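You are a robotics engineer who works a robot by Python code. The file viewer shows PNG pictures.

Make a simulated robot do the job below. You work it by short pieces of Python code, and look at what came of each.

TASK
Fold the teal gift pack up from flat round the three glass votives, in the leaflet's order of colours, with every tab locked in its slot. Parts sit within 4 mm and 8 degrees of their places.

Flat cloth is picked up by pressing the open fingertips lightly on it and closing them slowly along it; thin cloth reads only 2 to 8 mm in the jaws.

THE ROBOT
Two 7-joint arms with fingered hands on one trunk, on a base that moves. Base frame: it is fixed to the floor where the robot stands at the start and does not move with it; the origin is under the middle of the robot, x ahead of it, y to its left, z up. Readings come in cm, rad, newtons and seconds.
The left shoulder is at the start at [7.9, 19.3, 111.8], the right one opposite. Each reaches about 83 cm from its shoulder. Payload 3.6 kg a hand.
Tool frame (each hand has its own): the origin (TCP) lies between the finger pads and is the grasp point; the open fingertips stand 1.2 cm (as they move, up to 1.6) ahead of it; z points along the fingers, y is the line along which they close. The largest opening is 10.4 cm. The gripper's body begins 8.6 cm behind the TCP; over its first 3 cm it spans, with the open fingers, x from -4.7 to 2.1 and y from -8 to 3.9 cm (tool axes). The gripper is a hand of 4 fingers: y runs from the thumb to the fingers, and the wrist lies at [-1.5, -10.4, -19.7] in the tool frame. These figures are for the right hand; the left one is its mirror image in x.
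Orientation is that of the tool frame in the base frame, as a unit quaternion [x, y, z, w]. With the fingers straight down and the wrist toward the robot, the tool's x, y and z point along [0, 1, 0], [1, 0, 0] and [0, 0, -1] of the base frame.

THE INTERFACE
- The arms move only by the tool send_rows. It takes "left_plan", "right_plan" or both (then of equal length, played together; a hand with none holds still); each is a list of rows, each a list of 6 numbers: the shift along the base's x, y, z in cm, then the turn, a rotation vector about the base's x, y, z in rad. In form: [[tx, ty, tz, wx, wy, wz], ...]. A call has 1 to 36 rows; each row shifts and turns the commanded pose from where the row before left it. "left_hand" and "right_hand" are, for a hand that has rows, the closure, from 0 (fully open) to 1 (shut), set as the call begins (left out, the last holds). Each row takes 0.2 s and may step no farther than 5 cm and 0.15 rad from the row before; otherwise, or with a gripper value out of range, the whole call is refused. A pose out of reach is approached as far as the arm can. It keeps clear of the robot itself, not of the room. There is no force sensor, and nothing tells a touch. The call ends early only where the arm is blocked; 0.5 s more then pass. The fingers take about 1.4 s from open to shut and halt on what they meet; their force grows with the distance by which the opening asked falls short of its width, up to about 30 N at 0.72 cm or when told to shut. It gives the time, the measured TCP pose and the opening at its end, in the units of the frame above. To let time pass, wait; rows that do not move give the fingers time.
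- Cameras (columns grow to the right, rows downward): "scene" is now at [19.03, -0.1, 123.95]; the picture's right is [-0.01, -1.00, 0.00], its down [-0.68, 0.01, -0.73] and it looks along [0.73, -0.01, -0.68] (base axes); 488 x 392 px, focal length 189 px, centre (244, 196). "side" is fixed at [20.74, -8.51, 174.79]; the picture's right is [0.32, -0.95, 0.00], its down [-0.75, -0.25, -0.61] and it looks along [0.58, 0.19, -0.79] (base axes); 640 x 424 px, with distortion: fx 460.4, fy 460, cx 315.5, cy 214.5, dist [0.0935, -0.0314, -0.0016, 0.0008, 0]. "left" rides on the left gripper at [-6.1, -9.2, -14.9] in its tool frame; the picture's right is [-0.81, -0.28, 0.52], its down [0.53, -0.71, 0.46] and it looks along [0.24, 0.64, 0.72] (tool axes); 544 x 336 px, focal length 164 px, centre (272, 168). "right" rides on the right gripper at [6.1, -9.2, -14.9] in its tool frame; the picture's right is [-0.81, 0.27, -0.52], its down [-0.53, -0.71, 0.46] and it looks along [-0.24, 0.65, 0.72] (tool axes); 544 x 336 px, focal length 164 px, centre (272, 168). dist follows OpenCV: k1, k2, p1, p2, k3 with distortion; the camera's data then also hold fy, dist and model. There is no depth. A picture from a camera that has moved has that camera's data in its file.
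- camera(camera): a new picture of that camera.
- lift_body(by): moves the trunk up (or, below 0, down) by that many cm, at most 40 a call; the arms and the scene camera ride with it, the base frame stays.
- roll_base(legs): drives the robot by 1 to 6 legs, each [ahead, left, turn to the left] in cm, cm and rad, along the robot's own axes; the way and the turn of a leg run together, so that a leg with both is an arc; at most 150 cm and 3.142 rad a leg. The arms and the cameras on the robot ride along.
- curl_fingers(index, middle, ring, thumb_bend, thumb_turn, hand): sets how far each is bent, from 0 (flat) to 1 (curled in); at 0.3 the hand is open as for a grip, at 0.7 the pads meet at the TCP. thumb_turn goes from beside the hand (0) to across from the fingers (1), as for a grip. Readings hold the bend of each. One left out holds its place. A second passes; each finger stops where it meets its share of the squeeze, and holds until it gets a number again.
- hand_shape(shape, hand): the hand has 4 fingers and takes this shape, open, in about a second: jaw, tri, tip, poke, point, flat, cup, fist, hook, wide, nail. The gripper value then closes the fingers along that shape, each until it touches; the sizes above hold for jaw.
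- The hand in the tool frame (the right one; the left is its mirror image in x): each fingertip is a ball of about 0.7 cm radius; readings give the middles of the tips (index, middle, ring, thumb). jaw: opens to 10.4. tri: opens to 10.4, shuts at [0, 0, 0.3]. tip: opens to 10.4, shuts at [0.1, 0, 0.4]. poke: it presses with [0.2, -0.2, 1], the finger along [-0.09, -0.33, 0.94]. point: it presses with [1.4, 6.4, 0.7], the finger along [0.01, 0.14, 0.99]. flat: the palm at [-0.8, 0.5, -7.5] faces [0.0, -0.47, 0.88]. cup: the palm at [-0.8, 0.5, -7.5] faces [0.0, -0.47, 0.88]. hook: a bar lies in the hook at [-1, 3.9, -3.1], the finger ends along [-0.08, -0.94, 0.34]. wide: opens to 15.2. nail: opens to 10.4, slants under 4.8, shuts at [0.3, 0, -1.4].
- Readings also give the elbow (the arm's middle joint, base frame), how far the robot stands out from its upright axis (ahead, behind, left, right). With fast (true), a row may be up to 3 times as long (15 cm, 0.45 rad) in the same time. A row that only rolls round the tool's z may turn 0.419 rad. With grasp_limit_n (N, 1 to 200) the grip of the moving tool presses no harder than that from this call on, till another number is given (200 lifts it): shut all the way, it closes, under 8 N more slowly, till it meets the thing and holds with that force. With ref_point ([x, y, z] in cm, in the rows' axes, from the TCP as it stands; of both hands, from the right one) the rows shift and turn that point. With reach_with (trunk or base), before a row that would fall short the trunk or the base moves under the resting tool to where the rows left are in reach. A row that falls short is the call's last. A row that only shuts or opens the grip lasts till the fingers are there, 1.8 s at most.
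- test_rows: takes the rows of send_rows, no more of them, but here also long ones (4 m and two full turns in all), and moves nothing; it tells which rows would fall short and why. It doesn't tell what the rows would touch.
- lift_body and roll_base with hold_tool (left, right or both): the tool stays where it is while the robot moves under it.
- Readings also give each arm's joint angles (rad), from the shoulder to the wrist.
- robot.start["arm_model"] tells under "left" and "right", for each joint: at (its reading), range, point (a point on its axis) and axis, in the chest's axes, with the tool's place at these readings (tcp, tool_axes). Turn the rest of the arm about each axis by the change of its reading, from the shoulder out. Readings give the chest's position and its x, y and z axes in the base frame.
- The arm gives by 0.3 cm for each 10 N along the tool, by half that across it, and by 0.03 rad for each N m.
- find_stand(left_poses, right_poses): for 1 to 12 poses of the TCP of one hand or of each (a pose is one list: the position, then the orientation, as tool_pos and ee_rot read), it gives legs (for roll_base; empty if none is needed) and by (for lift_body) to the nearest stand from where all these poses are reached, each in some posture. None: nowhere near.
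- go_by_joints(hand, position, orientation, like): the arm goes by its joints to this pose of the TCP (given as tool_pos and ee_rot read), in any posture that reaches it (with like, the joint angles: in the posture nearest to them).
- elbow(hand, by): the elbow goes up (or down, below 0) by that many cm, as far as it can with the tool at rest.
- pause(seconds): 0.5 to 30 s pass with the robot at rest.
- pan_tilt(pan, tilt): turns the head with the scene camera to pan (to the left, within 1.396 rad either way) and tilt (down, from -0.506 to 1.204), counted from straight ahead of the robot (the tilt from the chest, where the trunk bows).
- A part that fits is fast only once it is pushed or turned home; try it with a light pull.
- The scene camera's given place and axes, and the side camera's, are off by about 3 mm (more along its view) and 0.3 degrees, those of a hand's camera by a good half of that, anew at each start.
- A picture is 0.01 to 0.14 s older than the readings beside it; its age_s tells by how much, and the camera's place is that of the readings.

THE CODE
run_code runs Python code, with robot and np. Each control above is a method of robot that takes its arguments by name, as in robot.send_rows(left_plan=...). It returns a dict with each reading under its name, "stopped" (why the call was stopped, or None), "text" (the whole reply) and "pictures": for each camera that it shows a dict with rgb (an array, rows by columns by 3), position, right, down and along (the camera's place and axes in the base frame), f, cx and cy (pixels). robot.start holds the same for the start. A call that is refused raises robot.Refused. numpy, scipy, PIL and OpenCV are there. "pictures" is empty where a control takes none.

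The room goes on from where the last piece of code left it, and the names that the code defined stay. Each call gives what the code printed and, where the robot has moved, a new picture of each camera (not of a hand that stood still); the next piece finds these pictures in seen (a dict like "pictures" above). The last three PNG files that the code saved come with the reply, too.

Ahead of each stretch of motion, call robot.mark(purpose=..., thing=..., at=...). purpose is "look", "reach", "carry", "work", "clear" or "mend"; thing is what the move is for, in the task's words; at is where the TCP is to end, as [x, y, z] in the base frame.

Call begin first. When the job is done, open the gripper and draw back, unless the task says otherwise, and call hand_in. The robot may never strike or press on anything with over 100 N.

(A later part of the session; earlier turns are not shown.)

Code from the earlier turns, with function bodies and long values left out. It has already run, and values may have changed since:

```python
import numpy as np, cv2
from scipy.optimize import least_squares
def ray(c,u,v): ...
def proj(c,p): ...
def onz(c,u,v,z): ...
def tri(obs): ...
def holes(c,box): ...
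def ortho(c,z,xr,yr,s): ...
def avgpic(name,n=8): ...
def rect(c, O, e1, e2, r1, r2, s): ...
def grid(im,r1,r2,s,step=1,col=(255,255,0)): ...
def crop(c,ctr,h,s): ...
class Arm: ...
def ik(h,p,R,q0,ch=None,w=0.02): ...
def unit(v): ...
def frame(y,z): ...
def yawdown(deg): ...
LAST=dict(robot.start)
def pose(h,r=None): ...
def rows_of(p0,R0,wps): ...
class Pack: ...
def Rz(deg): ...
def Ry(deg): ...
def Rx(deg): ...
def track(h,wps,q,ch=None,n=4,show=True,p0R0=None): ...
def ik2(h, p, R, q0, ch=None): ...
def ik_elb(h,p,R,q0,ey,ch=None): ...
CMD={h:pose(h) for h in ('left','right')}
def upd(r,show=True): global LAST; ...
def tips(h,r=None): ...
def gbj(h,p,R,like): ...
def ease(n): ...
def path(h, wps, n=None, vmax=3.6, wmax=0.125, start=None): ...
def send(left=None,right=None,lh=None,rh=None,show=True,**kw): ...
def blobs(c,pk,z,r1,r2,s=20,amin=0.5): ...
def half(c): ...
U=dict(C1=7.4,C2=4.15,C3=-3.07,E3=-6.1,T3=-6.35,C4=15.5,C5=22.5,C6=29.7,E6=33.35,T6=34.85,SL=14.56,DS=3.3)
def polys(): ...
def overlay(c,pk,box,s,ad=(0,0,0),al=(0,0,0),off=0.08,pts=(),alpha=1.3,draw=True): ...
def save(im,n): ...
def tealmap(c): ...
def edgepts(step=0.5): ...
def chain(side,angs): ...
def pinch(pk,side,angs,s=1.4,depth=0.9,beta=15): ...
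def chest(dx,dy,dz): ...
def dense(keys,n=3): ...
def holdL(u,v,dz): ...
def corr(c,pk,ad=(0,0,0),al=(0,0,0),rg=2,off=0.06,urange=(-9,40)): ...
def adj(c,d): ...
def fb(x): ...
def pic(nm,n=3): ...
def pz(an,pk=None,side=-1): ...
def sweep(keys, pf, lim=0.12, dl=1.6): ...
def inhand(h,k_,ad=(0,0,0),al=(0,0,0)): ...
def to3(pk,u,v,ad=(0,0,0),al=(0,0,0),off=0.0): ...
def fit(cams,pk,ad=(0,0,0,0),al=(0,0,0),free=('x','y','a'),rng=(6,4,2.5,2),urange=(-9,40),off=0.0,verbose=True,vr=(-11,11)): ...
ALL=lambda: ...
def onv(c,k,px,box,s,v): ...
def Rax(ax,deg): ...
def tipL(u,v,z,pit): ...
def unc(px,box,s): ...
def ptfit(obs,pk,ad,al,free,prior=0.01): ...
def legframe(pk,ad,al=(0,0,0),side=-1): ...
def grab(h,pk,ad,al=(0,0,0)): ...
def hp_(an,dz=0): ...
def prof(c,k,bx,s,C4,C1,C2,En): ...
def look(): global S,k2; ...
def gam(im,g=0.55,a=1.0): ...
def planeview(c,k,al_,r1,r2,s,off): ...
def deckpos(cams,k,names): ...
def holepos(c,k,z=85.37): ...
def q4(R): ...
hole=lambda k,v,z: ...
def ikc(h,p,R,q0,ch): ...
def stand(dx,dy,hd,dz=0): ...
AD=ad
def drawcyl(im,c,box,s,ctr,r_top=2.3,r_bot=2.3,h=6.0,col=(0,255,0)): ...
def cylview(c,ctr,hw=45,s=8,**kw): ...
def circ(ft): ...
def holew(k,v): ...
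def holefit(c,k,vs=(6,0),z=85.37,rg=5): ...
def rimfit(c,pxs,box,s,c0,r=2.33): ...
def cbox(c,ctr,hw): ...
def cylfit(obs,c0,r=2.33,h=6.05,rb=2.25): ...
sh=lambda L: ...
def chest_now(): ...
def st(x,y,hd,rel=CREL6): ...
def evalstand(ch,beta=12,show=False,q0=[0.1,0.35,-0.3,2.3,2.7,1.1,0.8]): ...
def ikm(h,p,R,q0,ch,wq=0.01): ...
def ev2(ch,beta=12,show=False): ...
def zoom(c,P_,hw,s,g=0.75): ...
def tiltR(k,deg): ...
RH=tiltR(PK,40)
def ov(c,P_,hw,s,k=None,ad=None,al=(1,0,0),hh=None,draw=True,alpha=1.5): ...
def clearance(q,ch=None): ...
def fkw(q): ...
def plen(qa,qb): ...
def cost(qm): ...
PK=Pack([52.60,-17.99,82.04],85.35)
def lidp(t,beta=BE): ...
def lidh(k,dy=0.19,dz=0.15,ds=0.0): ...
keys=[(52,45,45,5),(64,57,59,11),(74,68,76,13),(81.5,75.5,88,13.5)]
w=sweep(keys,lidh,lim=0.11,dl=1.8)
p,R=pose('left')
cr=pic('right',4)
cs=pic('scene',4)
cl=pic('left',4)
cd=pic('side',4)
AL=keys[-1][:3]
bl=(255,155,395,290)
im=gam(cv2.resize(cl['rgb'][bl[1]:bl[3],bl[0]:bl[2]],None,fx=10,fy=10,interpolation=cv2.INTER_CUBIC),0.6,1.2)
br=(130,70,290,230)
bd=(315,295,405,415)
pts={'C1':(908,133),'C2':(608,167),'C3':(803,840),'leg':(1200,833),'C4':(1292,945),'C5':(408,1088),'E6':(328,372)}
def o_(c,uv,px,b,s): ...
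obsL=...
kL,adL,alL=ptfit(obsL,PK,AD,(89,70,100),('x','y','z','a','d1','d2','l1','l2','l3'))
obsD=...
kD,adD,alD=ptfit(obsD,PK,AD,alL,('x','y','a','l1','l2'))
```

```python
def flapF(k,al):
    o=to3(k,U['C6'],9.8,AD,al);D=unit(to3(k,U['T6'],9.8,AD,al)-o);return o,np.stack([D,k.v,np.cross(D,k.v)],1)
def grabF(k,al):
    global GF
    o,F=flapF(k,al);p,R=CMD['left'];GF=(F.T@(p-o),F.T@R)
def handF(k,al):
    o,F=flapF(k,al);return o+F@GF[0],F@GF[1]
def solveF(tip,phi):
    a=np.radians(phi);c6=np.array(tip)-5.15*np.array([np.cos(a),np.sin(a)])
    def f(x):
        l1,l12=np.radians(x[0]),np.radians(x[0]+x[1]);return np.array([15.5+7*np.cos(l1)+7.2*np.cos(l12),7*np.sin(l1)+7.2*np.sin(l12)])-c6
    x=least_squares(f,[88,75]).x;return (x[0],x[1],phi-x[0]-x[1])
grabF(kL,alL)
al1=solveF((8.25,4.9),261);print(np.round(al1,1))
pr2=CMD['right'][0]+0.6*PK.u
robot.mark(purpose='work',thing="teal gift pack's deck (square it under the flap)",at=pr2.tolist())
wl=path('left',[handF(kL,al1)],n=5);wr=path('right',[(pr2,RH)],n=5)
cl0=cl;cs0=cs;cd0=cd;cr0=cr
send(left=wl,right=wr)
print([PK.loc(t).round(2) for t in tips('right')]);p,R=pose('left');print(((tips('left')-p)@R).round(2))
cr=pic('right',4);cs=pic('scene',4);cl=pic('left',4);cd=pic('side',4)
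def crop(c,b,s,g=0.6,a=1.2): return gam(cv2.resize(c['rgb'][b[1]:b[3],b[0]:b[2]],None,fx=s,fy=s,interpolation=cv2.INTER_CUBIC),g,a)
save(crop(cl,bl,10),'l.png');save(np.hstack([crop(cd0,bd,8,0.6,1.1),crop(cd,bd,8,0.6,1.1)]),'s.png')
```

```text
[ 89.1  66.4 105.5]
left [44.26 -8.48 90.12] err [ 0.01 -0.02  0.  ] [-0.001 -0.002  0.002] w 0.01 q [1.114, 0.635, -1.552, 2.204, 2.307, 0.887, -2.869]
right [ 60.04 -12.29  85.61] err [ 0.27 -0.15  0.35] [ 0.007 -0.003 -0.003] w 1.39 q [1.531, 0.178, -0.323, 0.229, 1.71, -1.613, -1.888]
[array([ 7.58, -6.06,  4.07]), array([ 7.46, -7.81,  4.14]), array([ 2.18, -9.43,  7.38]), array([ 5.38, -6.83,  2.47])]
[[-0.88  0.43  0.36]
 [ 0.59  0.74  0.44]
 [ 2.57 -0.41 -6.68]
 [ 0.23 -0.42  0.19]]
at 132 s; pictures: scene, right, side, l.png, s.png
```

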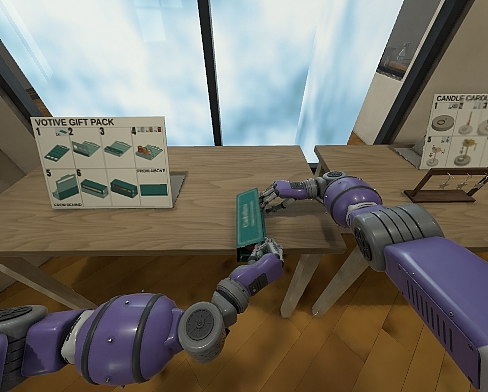

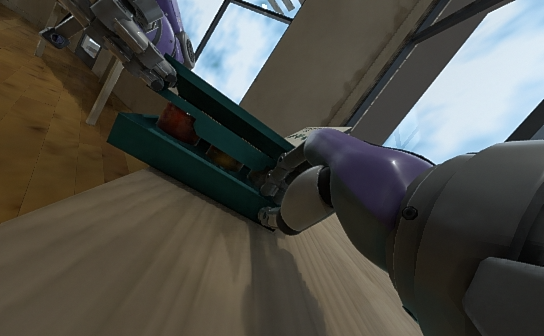

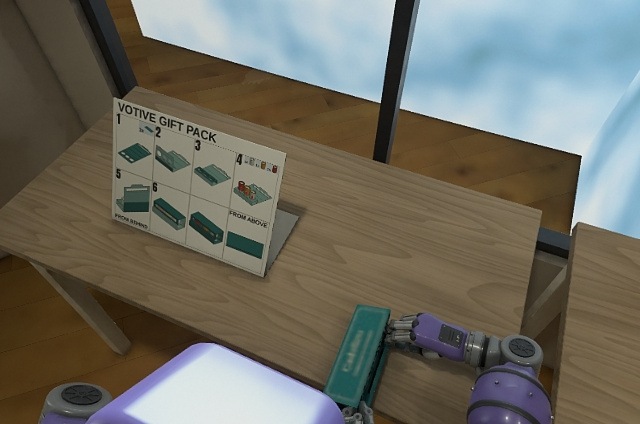

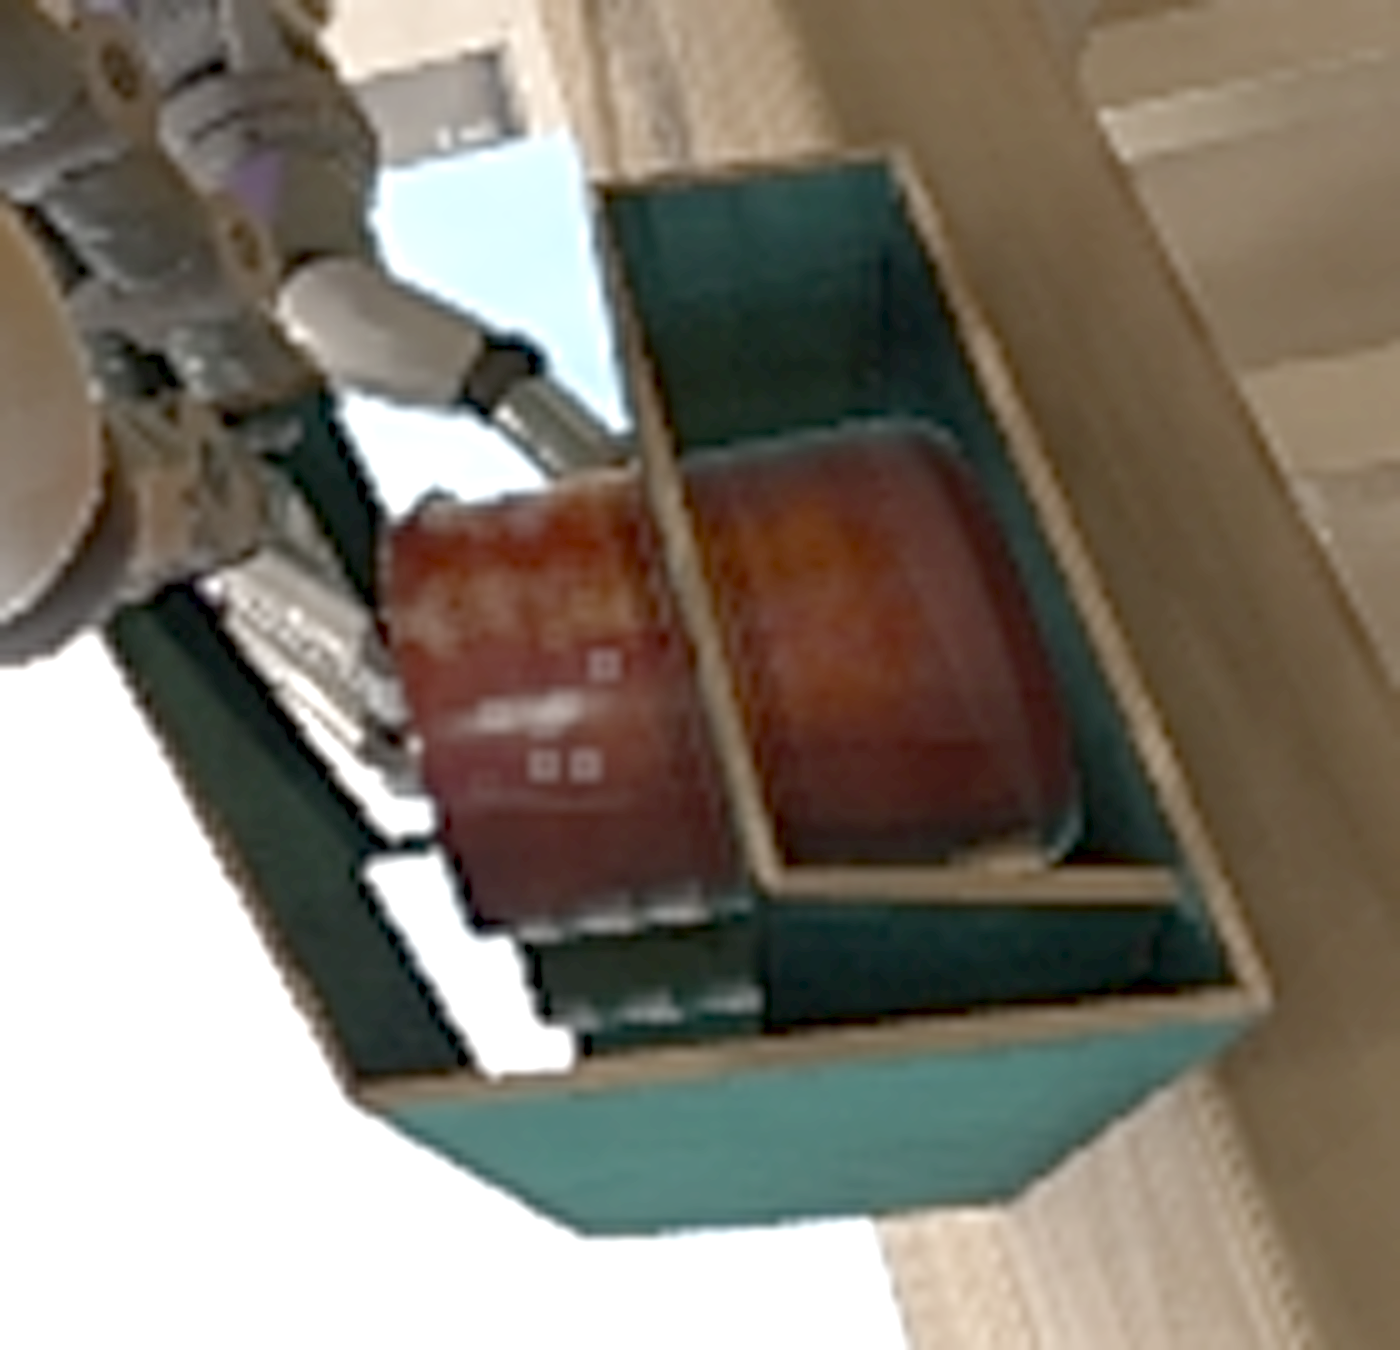

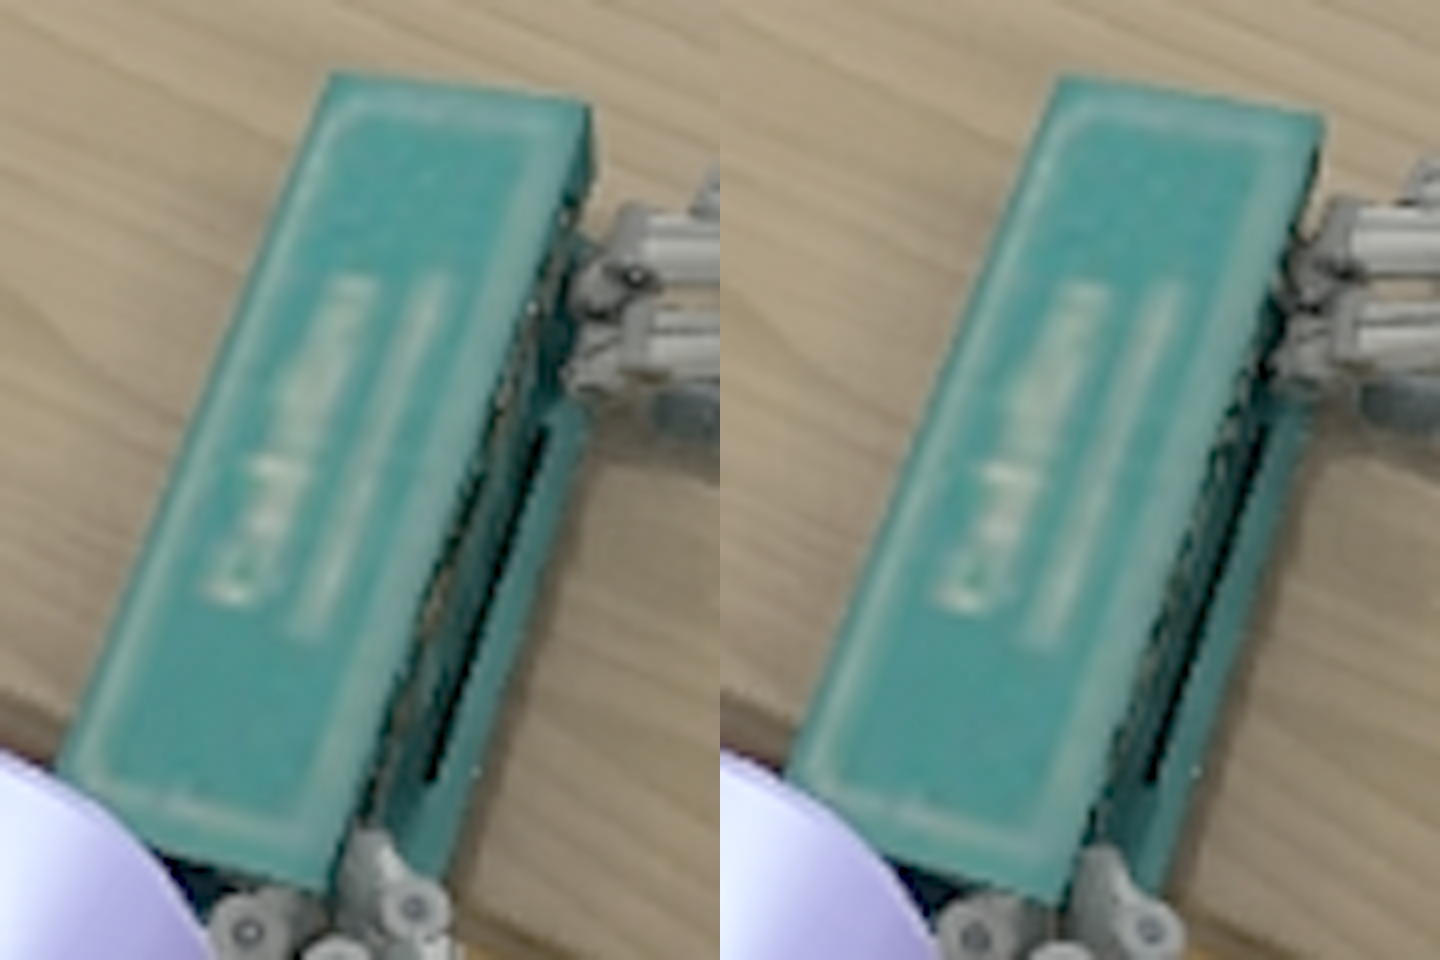

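```python
def meas(pts,extra,k0,ad0,al0,c=None,b=None,s=10):
    c=c or cl;b=b or bl
    UV={'C1':(7.4,9.8),'C2':(4.15,9.8),'C3':(-3.07,9.8),'C4':(15.5,9.8),'C5':(22.5,9.8),'C6':(29.7,9.8),'E6':(33.35,9.8),'C6f':(29.7,-9.8),'C5f':(22.5,-9.8),'C4f':(15.5,-9.8),'E6f':(33.35,-9.8),'leg':(-6.1,9.8)}
    obs=[o_(c,UV[k],px,b,s) for k,px in pts.items()]+extra
    fr=('x','y','z','a','d1','d2','l1','l2','l3')+(('d3',) if 'leg' in pts else ())
    k,ad,al=ptfit(obs,k0,ad0,al0,fr)
    print('tip',k.loc(to3(k,U['T6'],0,ad,al)).round(2),'E6',k.loc(to3(k,U['E6'],0,ad,al)).round(2),'C6',k.loc(to3(k,U['C6'],0,ad,al)).round(2),'slot',k.loc(to3(k,3.3,0,ad,al)).round(2),'phi',round(sum(al),1))
    return k,ad,al
kL,adL,alL=meas({'C1':(893,155),'C2':(592,185),'C3':(772,882),'leg':(1175,884),'C4':(1262,997),'C5':(358,1090),'E6':(328,392),'C6f':(366,864),'C5f':(582,1234),'C4f':(1008,1200)},[],kL,adL,alL)
save(overlay(cl,kL,bl,10,adL,alL,0.0,alpha=2.0),'l.png')
save(np.hstack([crop(cr0,br,6),crop(cr,br,6)]),'r.png')
```

```text
{'x': 52.96, 'y': -17.8, 'z': 81.97, 'a': 85.55, 'd1': 82.91, 'd2': 96.86, 'l1': 91.0, 'l2': 63.86, 'l3': 114.78, 'd3': 82.04} [ 0.5 -0.3 -0.7  0.4 -0.  -0.2 -0.   0.  -0.1  0.2 -0.  -0.   0.1 -0.  -0.1  0.1  0.5 -0.1  0.1 -0.1]
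tip [8.83 0.   4.91] E6 [8.84 0.   6.41] C6 [ 8.86  0.   10.06] slot [7.85 0.   3.23] phi 269.6
at 132 s; pictures: l.png, r.png
```

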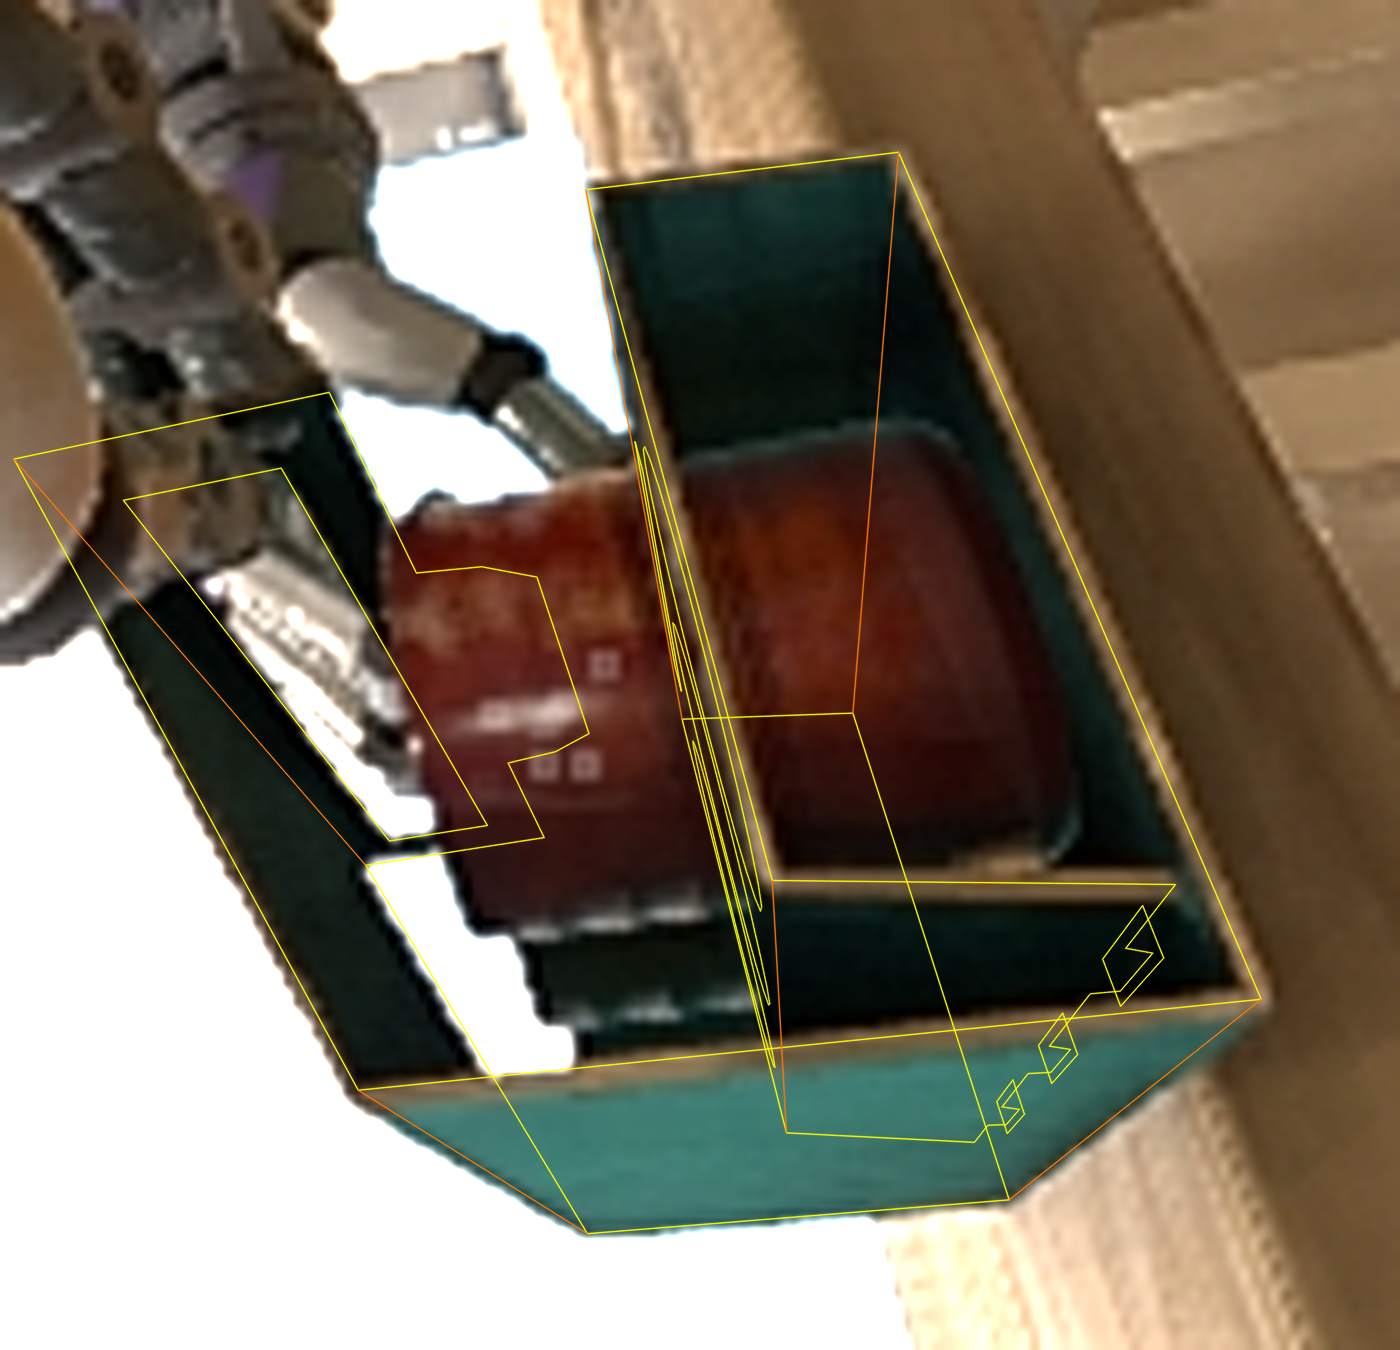

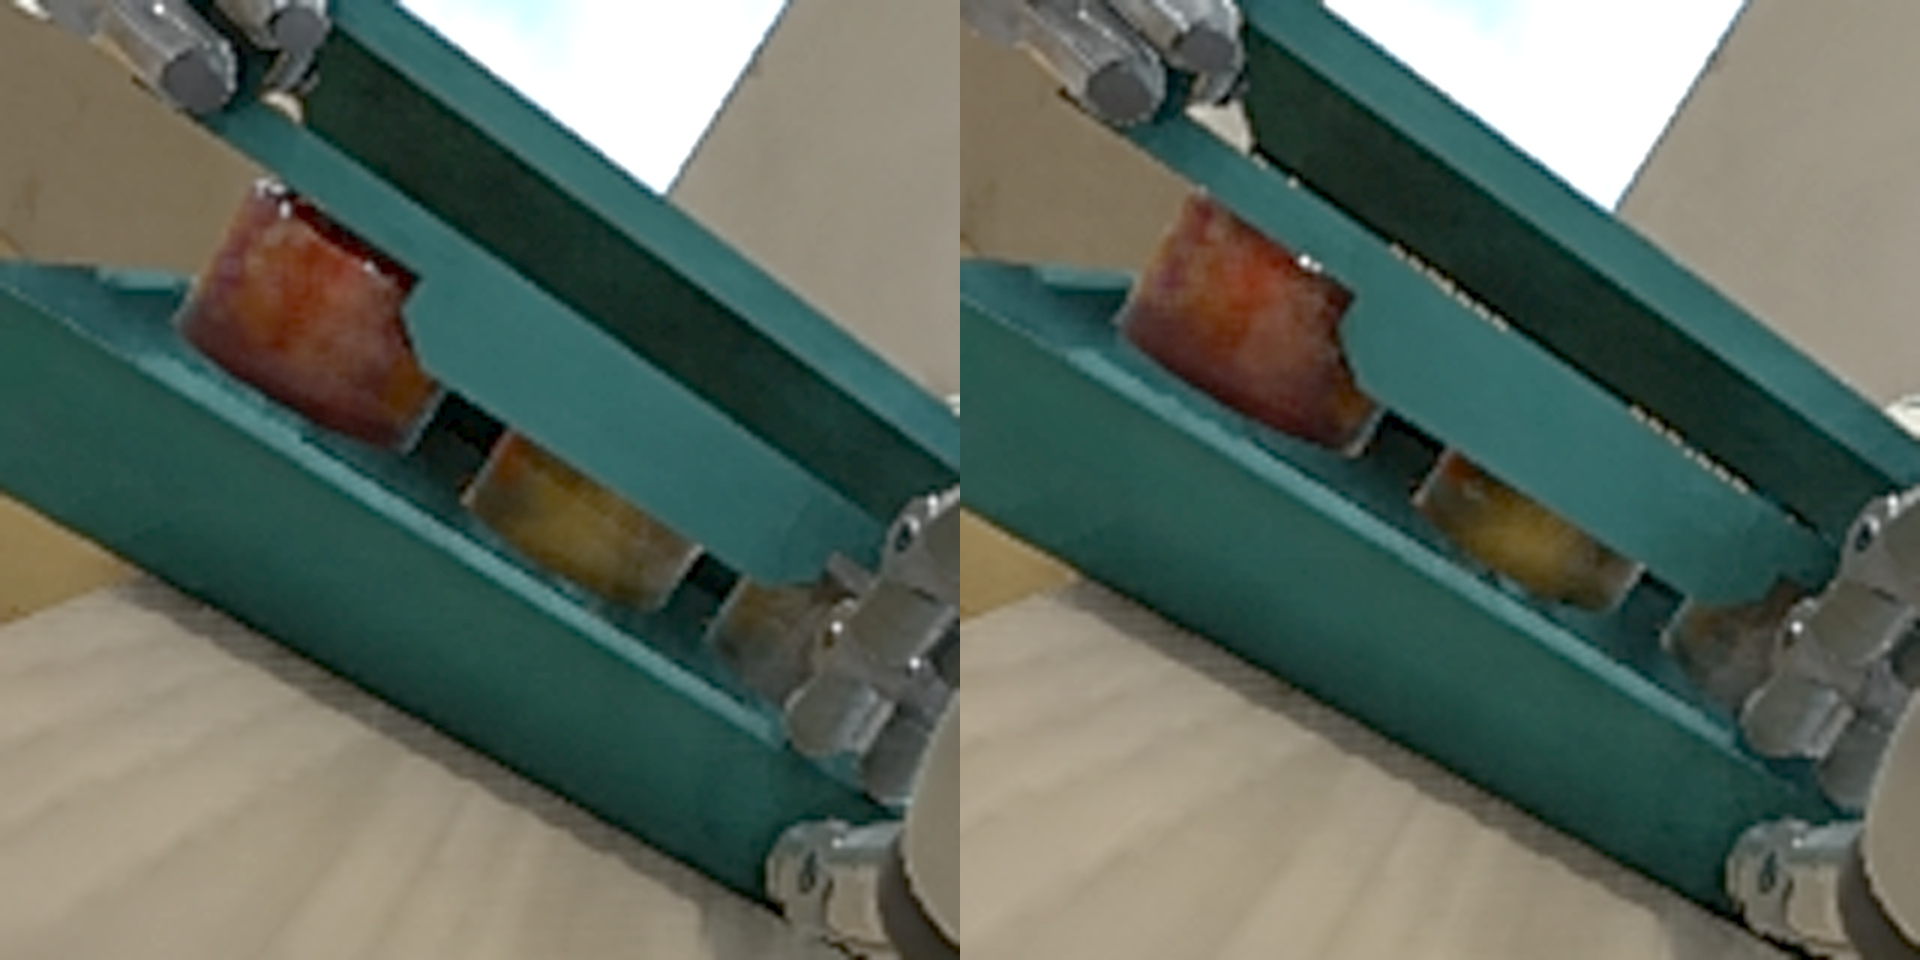

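```python
print({k:v for k,v in LAST.items() if k not in ('text',) and ('left' in k or 'bend' in k or 'curl' in k)})
b2=(265,180,305,220)
save(np.hstack([crop(cl0,b2,20,0.5,1.3),crop(cl,b2,20,0.5,1.3)]),'l.png')
print(PK.loc(cl['position']))
```

```text
{'left_tool_pos': [44.26, -8.48, 90.12], 'left_ee_rot': [0.79, 0.038, 0.602, 0.114], 'left_gripper_width': 0.01, 'left_shape': 'tri', 'left_bend': [0.71, 0.7, 1.0, 0.72, 1.0], 'left_fingertips': [[-0.88, 0.43, 0.36], [0.59, 0.74, 0.44], [2.57, -0.41, -6.68], [0.23, -0.42, 0.19]], 'left_joint angles': [1.114, 0.635, -1.552, 2.204, 2.307, 0.887, -2.869], 'left_elbow': [27.14, 33.71, 96.34], 'right_bend': [0.65, 0.67, 0.95, 0.65, 1.0], 'trunk travel left (down, up)': [-41.1, 12.5], "left joints allow a turn about the tool's z of": [0.524, -2.967]}
[17.586 25.231  3.91 ]
at 132 s; pictures: l.png
```

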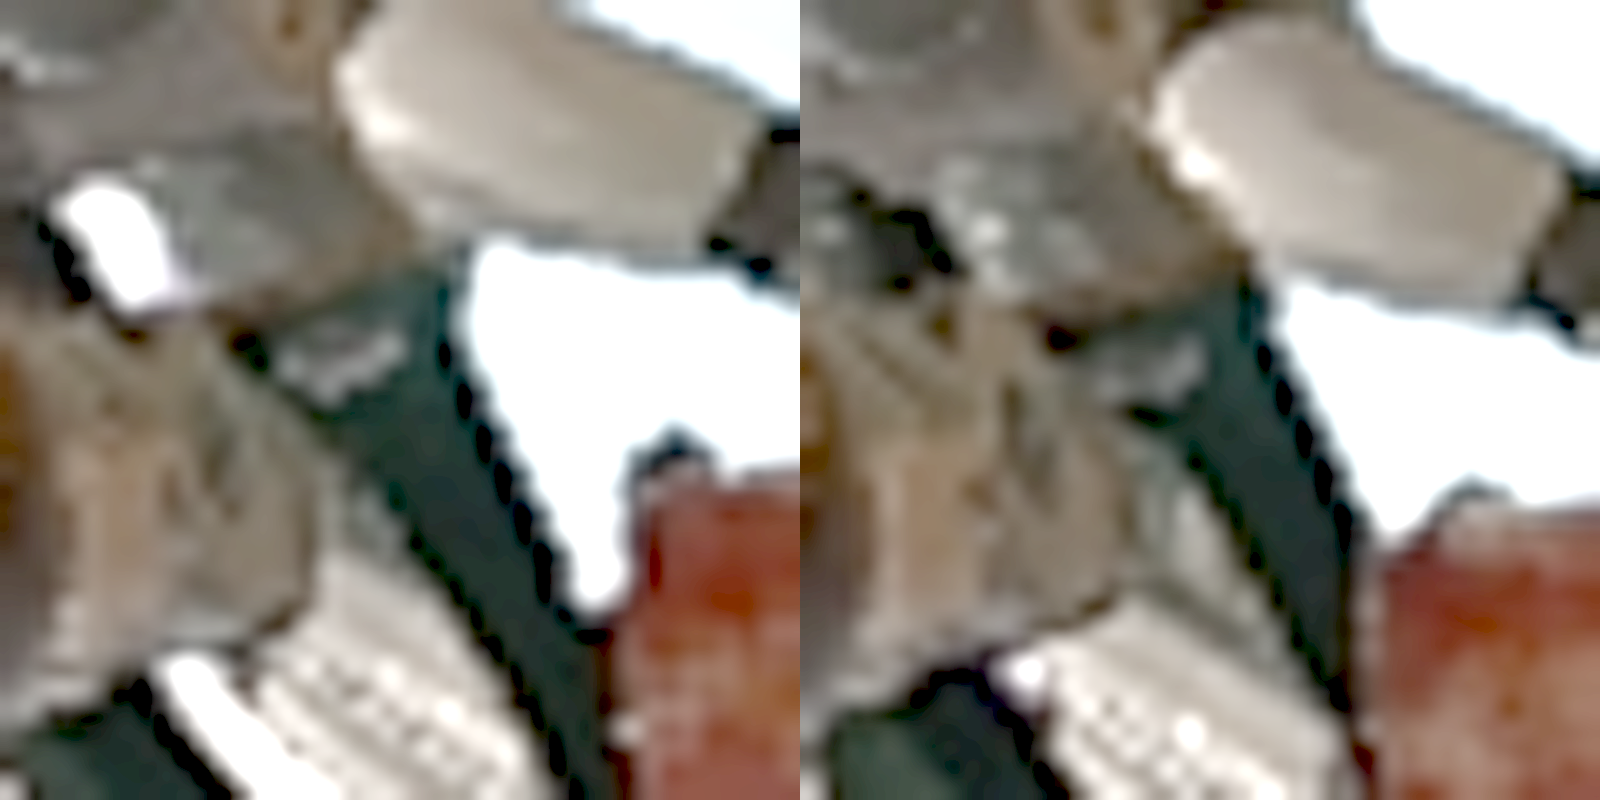

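```python
alL=(alL[0],alL[1],268.6-alL[0]-alL[1]);grabF(kL,alL)
al2=solveF((7.95,4.25),260);print(np.round(al2,1))
p0=CMD['right'][0];pr3=p0-0.85*PK.u+[0,0,0.12]
wr=[(p0+[0,0,0.35]-0.1*PK.u,RH),(p0+[0,0,0.62]-0.45*PK.u,RH),(pr3+[0,0,0.45],RH),(pr3+[0,0,0.15],RH),(pr3,RH),(pr3,RH)]
wl=path('left',[handF(kL,al2)],n=6)
robot.mark(purpose='work',thing="teal gift pack's flap tab into the deck slot",at=handF(kL,solveF((7.85,1.8),263))[0].tolist())
cl0=cl;cs0=cs;cd0=cd;cr0=cr
send(left=wl,right=wr)
print([PK.loc(t).round(2) for t in tips('right')]);print(LAST['left_fingertips'])
cr=pic('right',4);cs=pic('scene',4);cl=pic('left',4);cd=pic('side',4)
bl=(250,160,390,295)
save(crop(cl,bl,10),'l.png');save(np.hstack([crop(cd,bd,8,0.6,1.1),crop(cr,br,6)]),'s.png')
```

```text
[88.7 72.5 98.8]
left [44.16 -8.73 89.44] err [-0.06  0.03  0.  ] [ 0.001 -0.003  0.003] w 0.01 q [1.028, 0.632, -1.506, 2.135, 2.089, 0.813, -2.62]
right [ 59.8  -12.99  85.43] err [ 0.1  -0.    0.05] [ 0.003 -0.002 -0.001] w 1.41 q [1.534, 0.192, -0.342, 0.223, 1.73, -1.621, -1.894]
[array([ 6.86, -5.87,  3.89]), array([ 6.85, -7.65,  4.02]), array([ 1.48, -9.27,  7.21]), array([ 4.66, -6.65,  2.3 ])]
[[-0.88, 0.43, 0.36], [0.77, 0.71, 0.38], [2.57, -0.41, -6.68], [0.23, -0.42, 0.19]]
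at 134 s; pictures: scene, right, left, side, l.png, s.png
```

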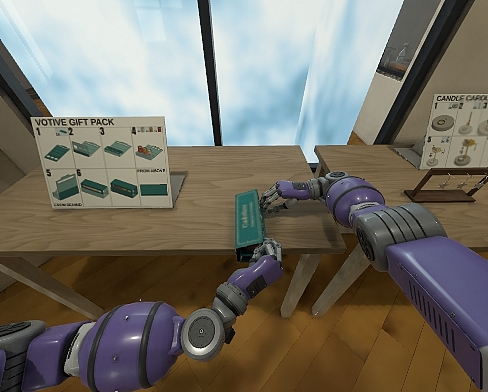

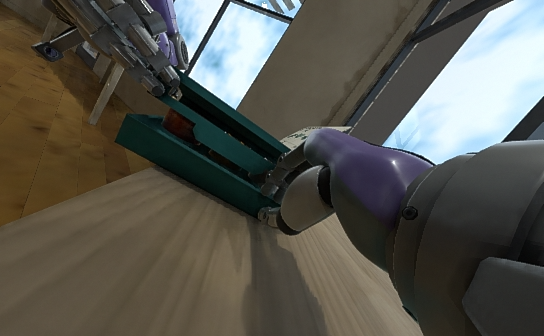

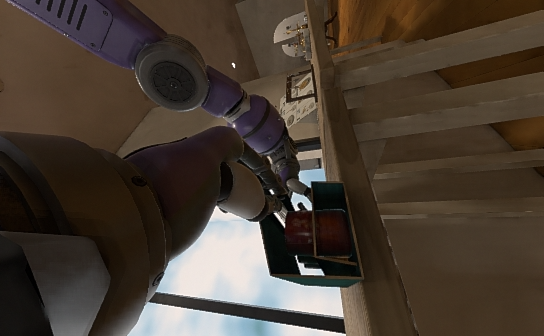

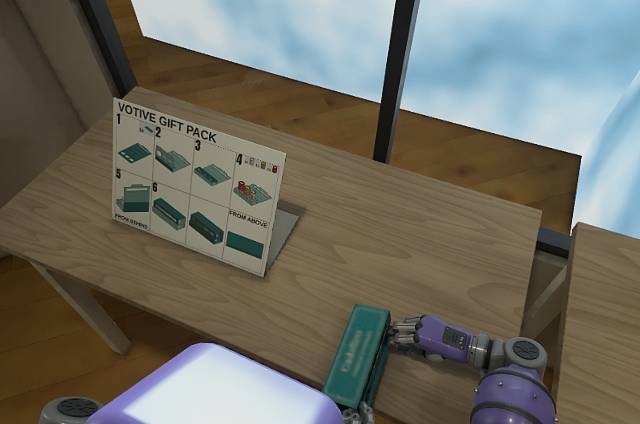

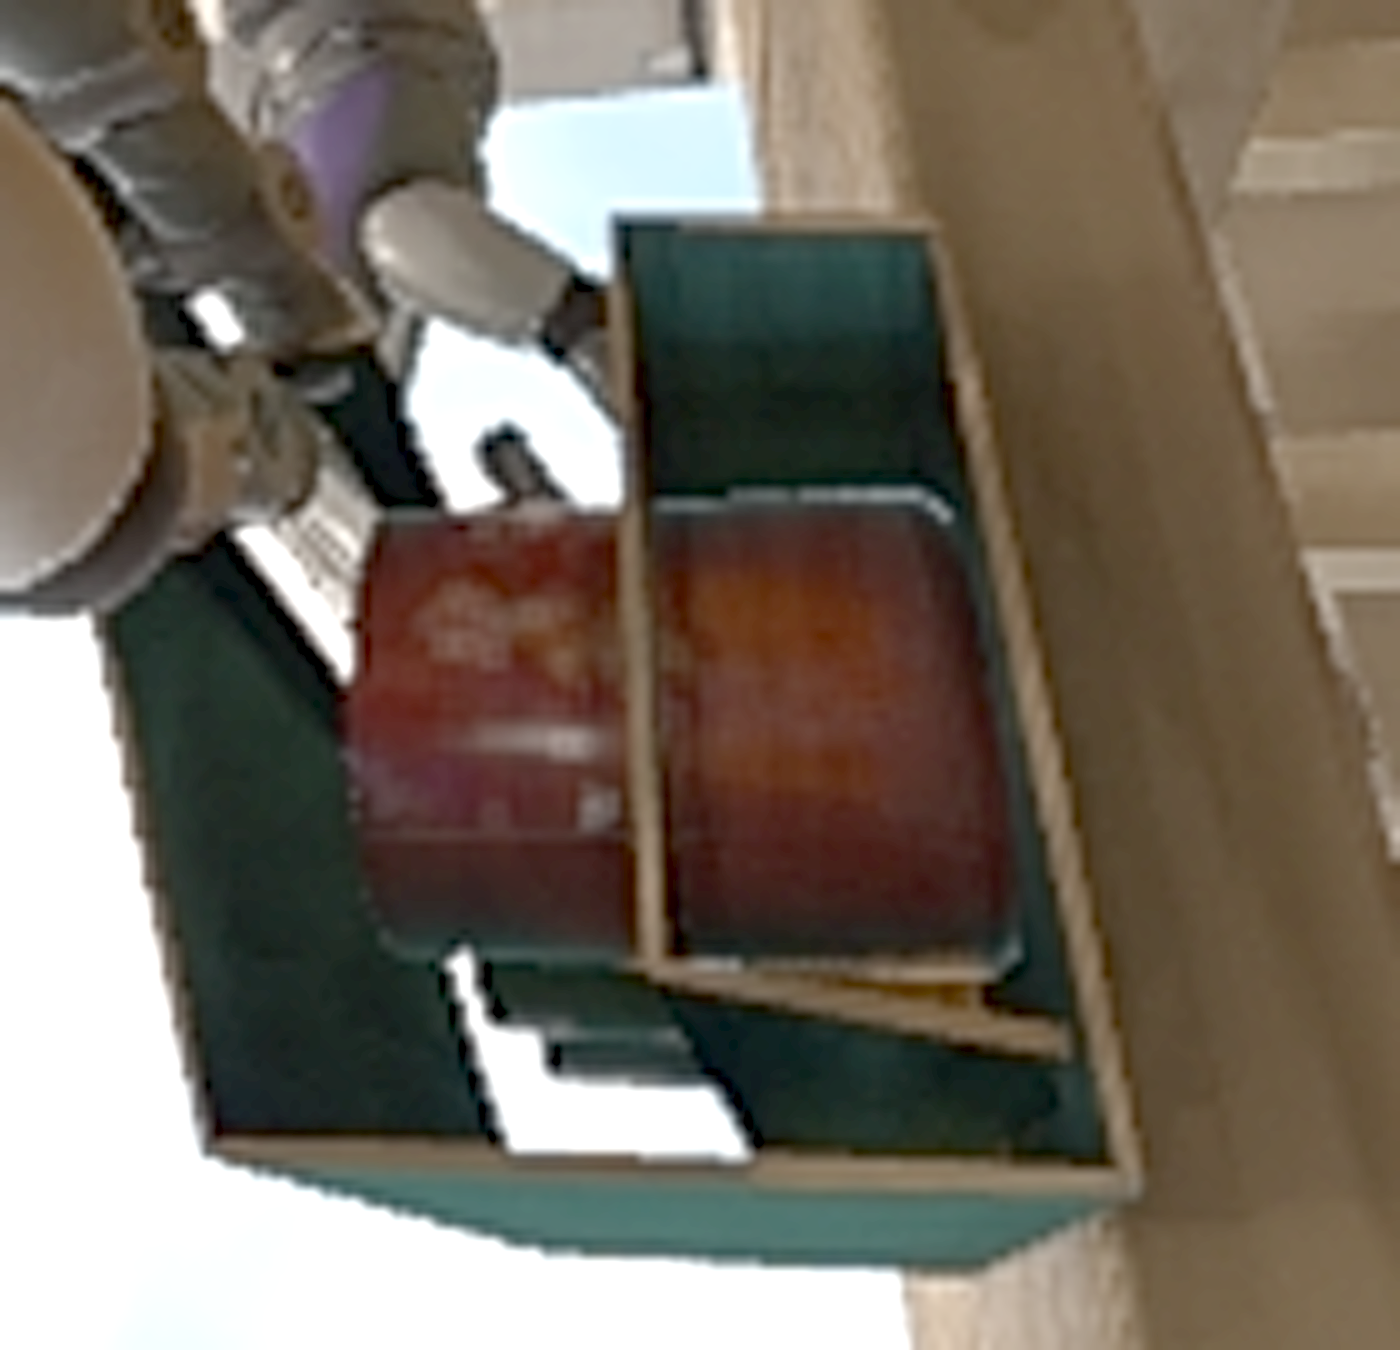

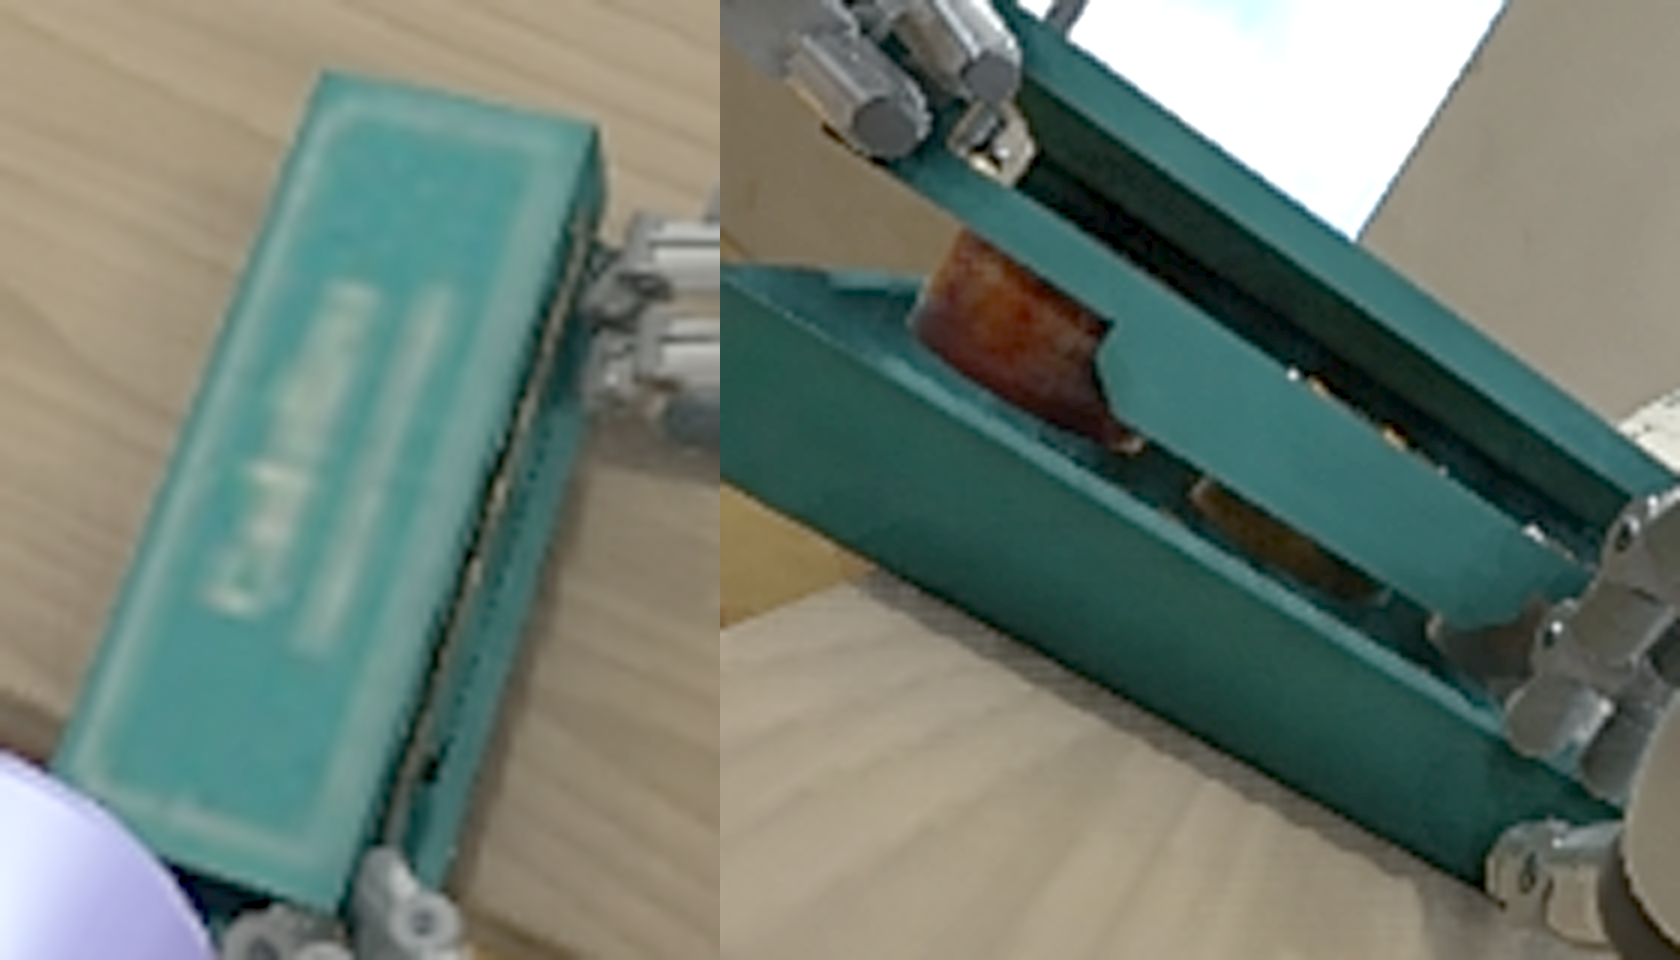

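```python
kL,adL,alL=meas({'C1':(935,228),'C2':(617,220),'C3':(652,968),'leg':(1070,1043),'C4':(1130,1180),'C5':(210,1143),'E6':(383,342),'C5f':(533,1247),'C4f':(985,1266)},[],kL,adL,al2)
save(overlay(cl,kL,bl,10,adL,alL,0.0,alpha=2.0),'l.png')
# profiles across the slot in the side camera
def sprof(c,k,z=3.33,vs=np.linspace(-3,3,25)):
    us=np.arange(6.2,9.6,0.1);P_=np.array([[k.w(u,v,z) for u in us] for v in vs]);q=proj(half(c),P_).astype(np.float32)
    return us,cv2.remap(c['rgb'].astype(np.float32),q[...,0],q[...,1],cv2.INTER_LINEAR).mean(0)
us,a0=sprof(cd0,kD);_,a1=sprof(cd,kD)
for u,x,y in zip(us,a0,a1): print(round(u,1),x.round(0),y.round(0))
```

```text
{'x': 52.89, 'y': -17.87, 'z': 82.09, 'a': 85.85, 'd1': 83.52, 'd2': 96.16, 'l1': 88.28, 'l2': 72.91, 'l3': 99.89, 'd3': 82.88} [ 0.2 -0.4 -0.6  0.   0.4 -0.  -0.4  0.   0.2  0.1  0.2  0.  -0.  -0.   0.9 -0.1 -1.1  0.4]
tip [ 8.1  -0.    4.23] E6 [8.33 0.   5.71] C6 [ 8.89 -0.    9.32] slot [7.88 0.   3.23] phi 261.1
6.2 [65. 57. 43.] [66. 58. 44.]
6.3 [58. 51. 38.] [60. 53. 40.]
6.4 [49. 44. 32.] [53. 47. 35.]
6.5 [42. 38. 28.] [46. 41. 30.]
6.6 [37. 35. 26.] [40. 37. 27.]
6.7 [33. 34. 26.] [36. 35. 27.]
6.8 [29. 35. 28.] [31. 34. 27.]
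6.9 [26. 37. 32.] [28. 37. 31.]
7.0 [25. 42. 38.] [28. 42. 38.]
7.1 [24. 47. 43.] [28. 48. 44.]
7.2 [23. 50. 46.] [25. 51. 47.]
7.3 [23. 51. 48.] [23. 51. 48.]
7.4 [24. 52. 49.] [22. 51. 48.]
7.5 [26. 52. 50.] [22. 51. 48.]
7.6 [24. 48. 46.] [20. 49. 46.]
7.7 [16. 34. 33.] [16. 44. 41.]
7.8 [ 5. 16. 15.] [13. 39. 36.]
7.9 [0. 6. 5.] [13. 38. 34.]
8.0 [1. 8. 7.] [16. 38. 34.]
8.1 [ 4. 15. 14.] [19. 38. 34.]
8.2 [ 8. 21. 20.] [24. 39. 34.]
8.3 [ 8. 23. 22.] [32. 43. 36.]
8.4 [ 9. 24. 22.] [35. 42. 35.]
8.5 [13. 28. 25.] [25. 31. 24.]
8.6 [17. 32. 29.] [11. 19. 13.]
8.7 [17. 34. 30.] [ 8. 19. 15.]
8.8 [18. 37. 33.] [13. 31. 27.]
8.9 [26. 49. 45.] [19. 43. 39.]
9.0 [37. 65. 60.] [27. 56. 52.]
9.1 [46. 76. 72.] [38. 70. 66.]
9.2 [50. 83. 79.] [46. 79. 75.]
9.3 [54. 87. 82.] [50. 84. 79.]
9.4 [57. 90. 85.] [54. 87. 82.]
9.5 [59. 92. 86.] [57. 90. 85.]
at 134 s; pictures: l.png
```

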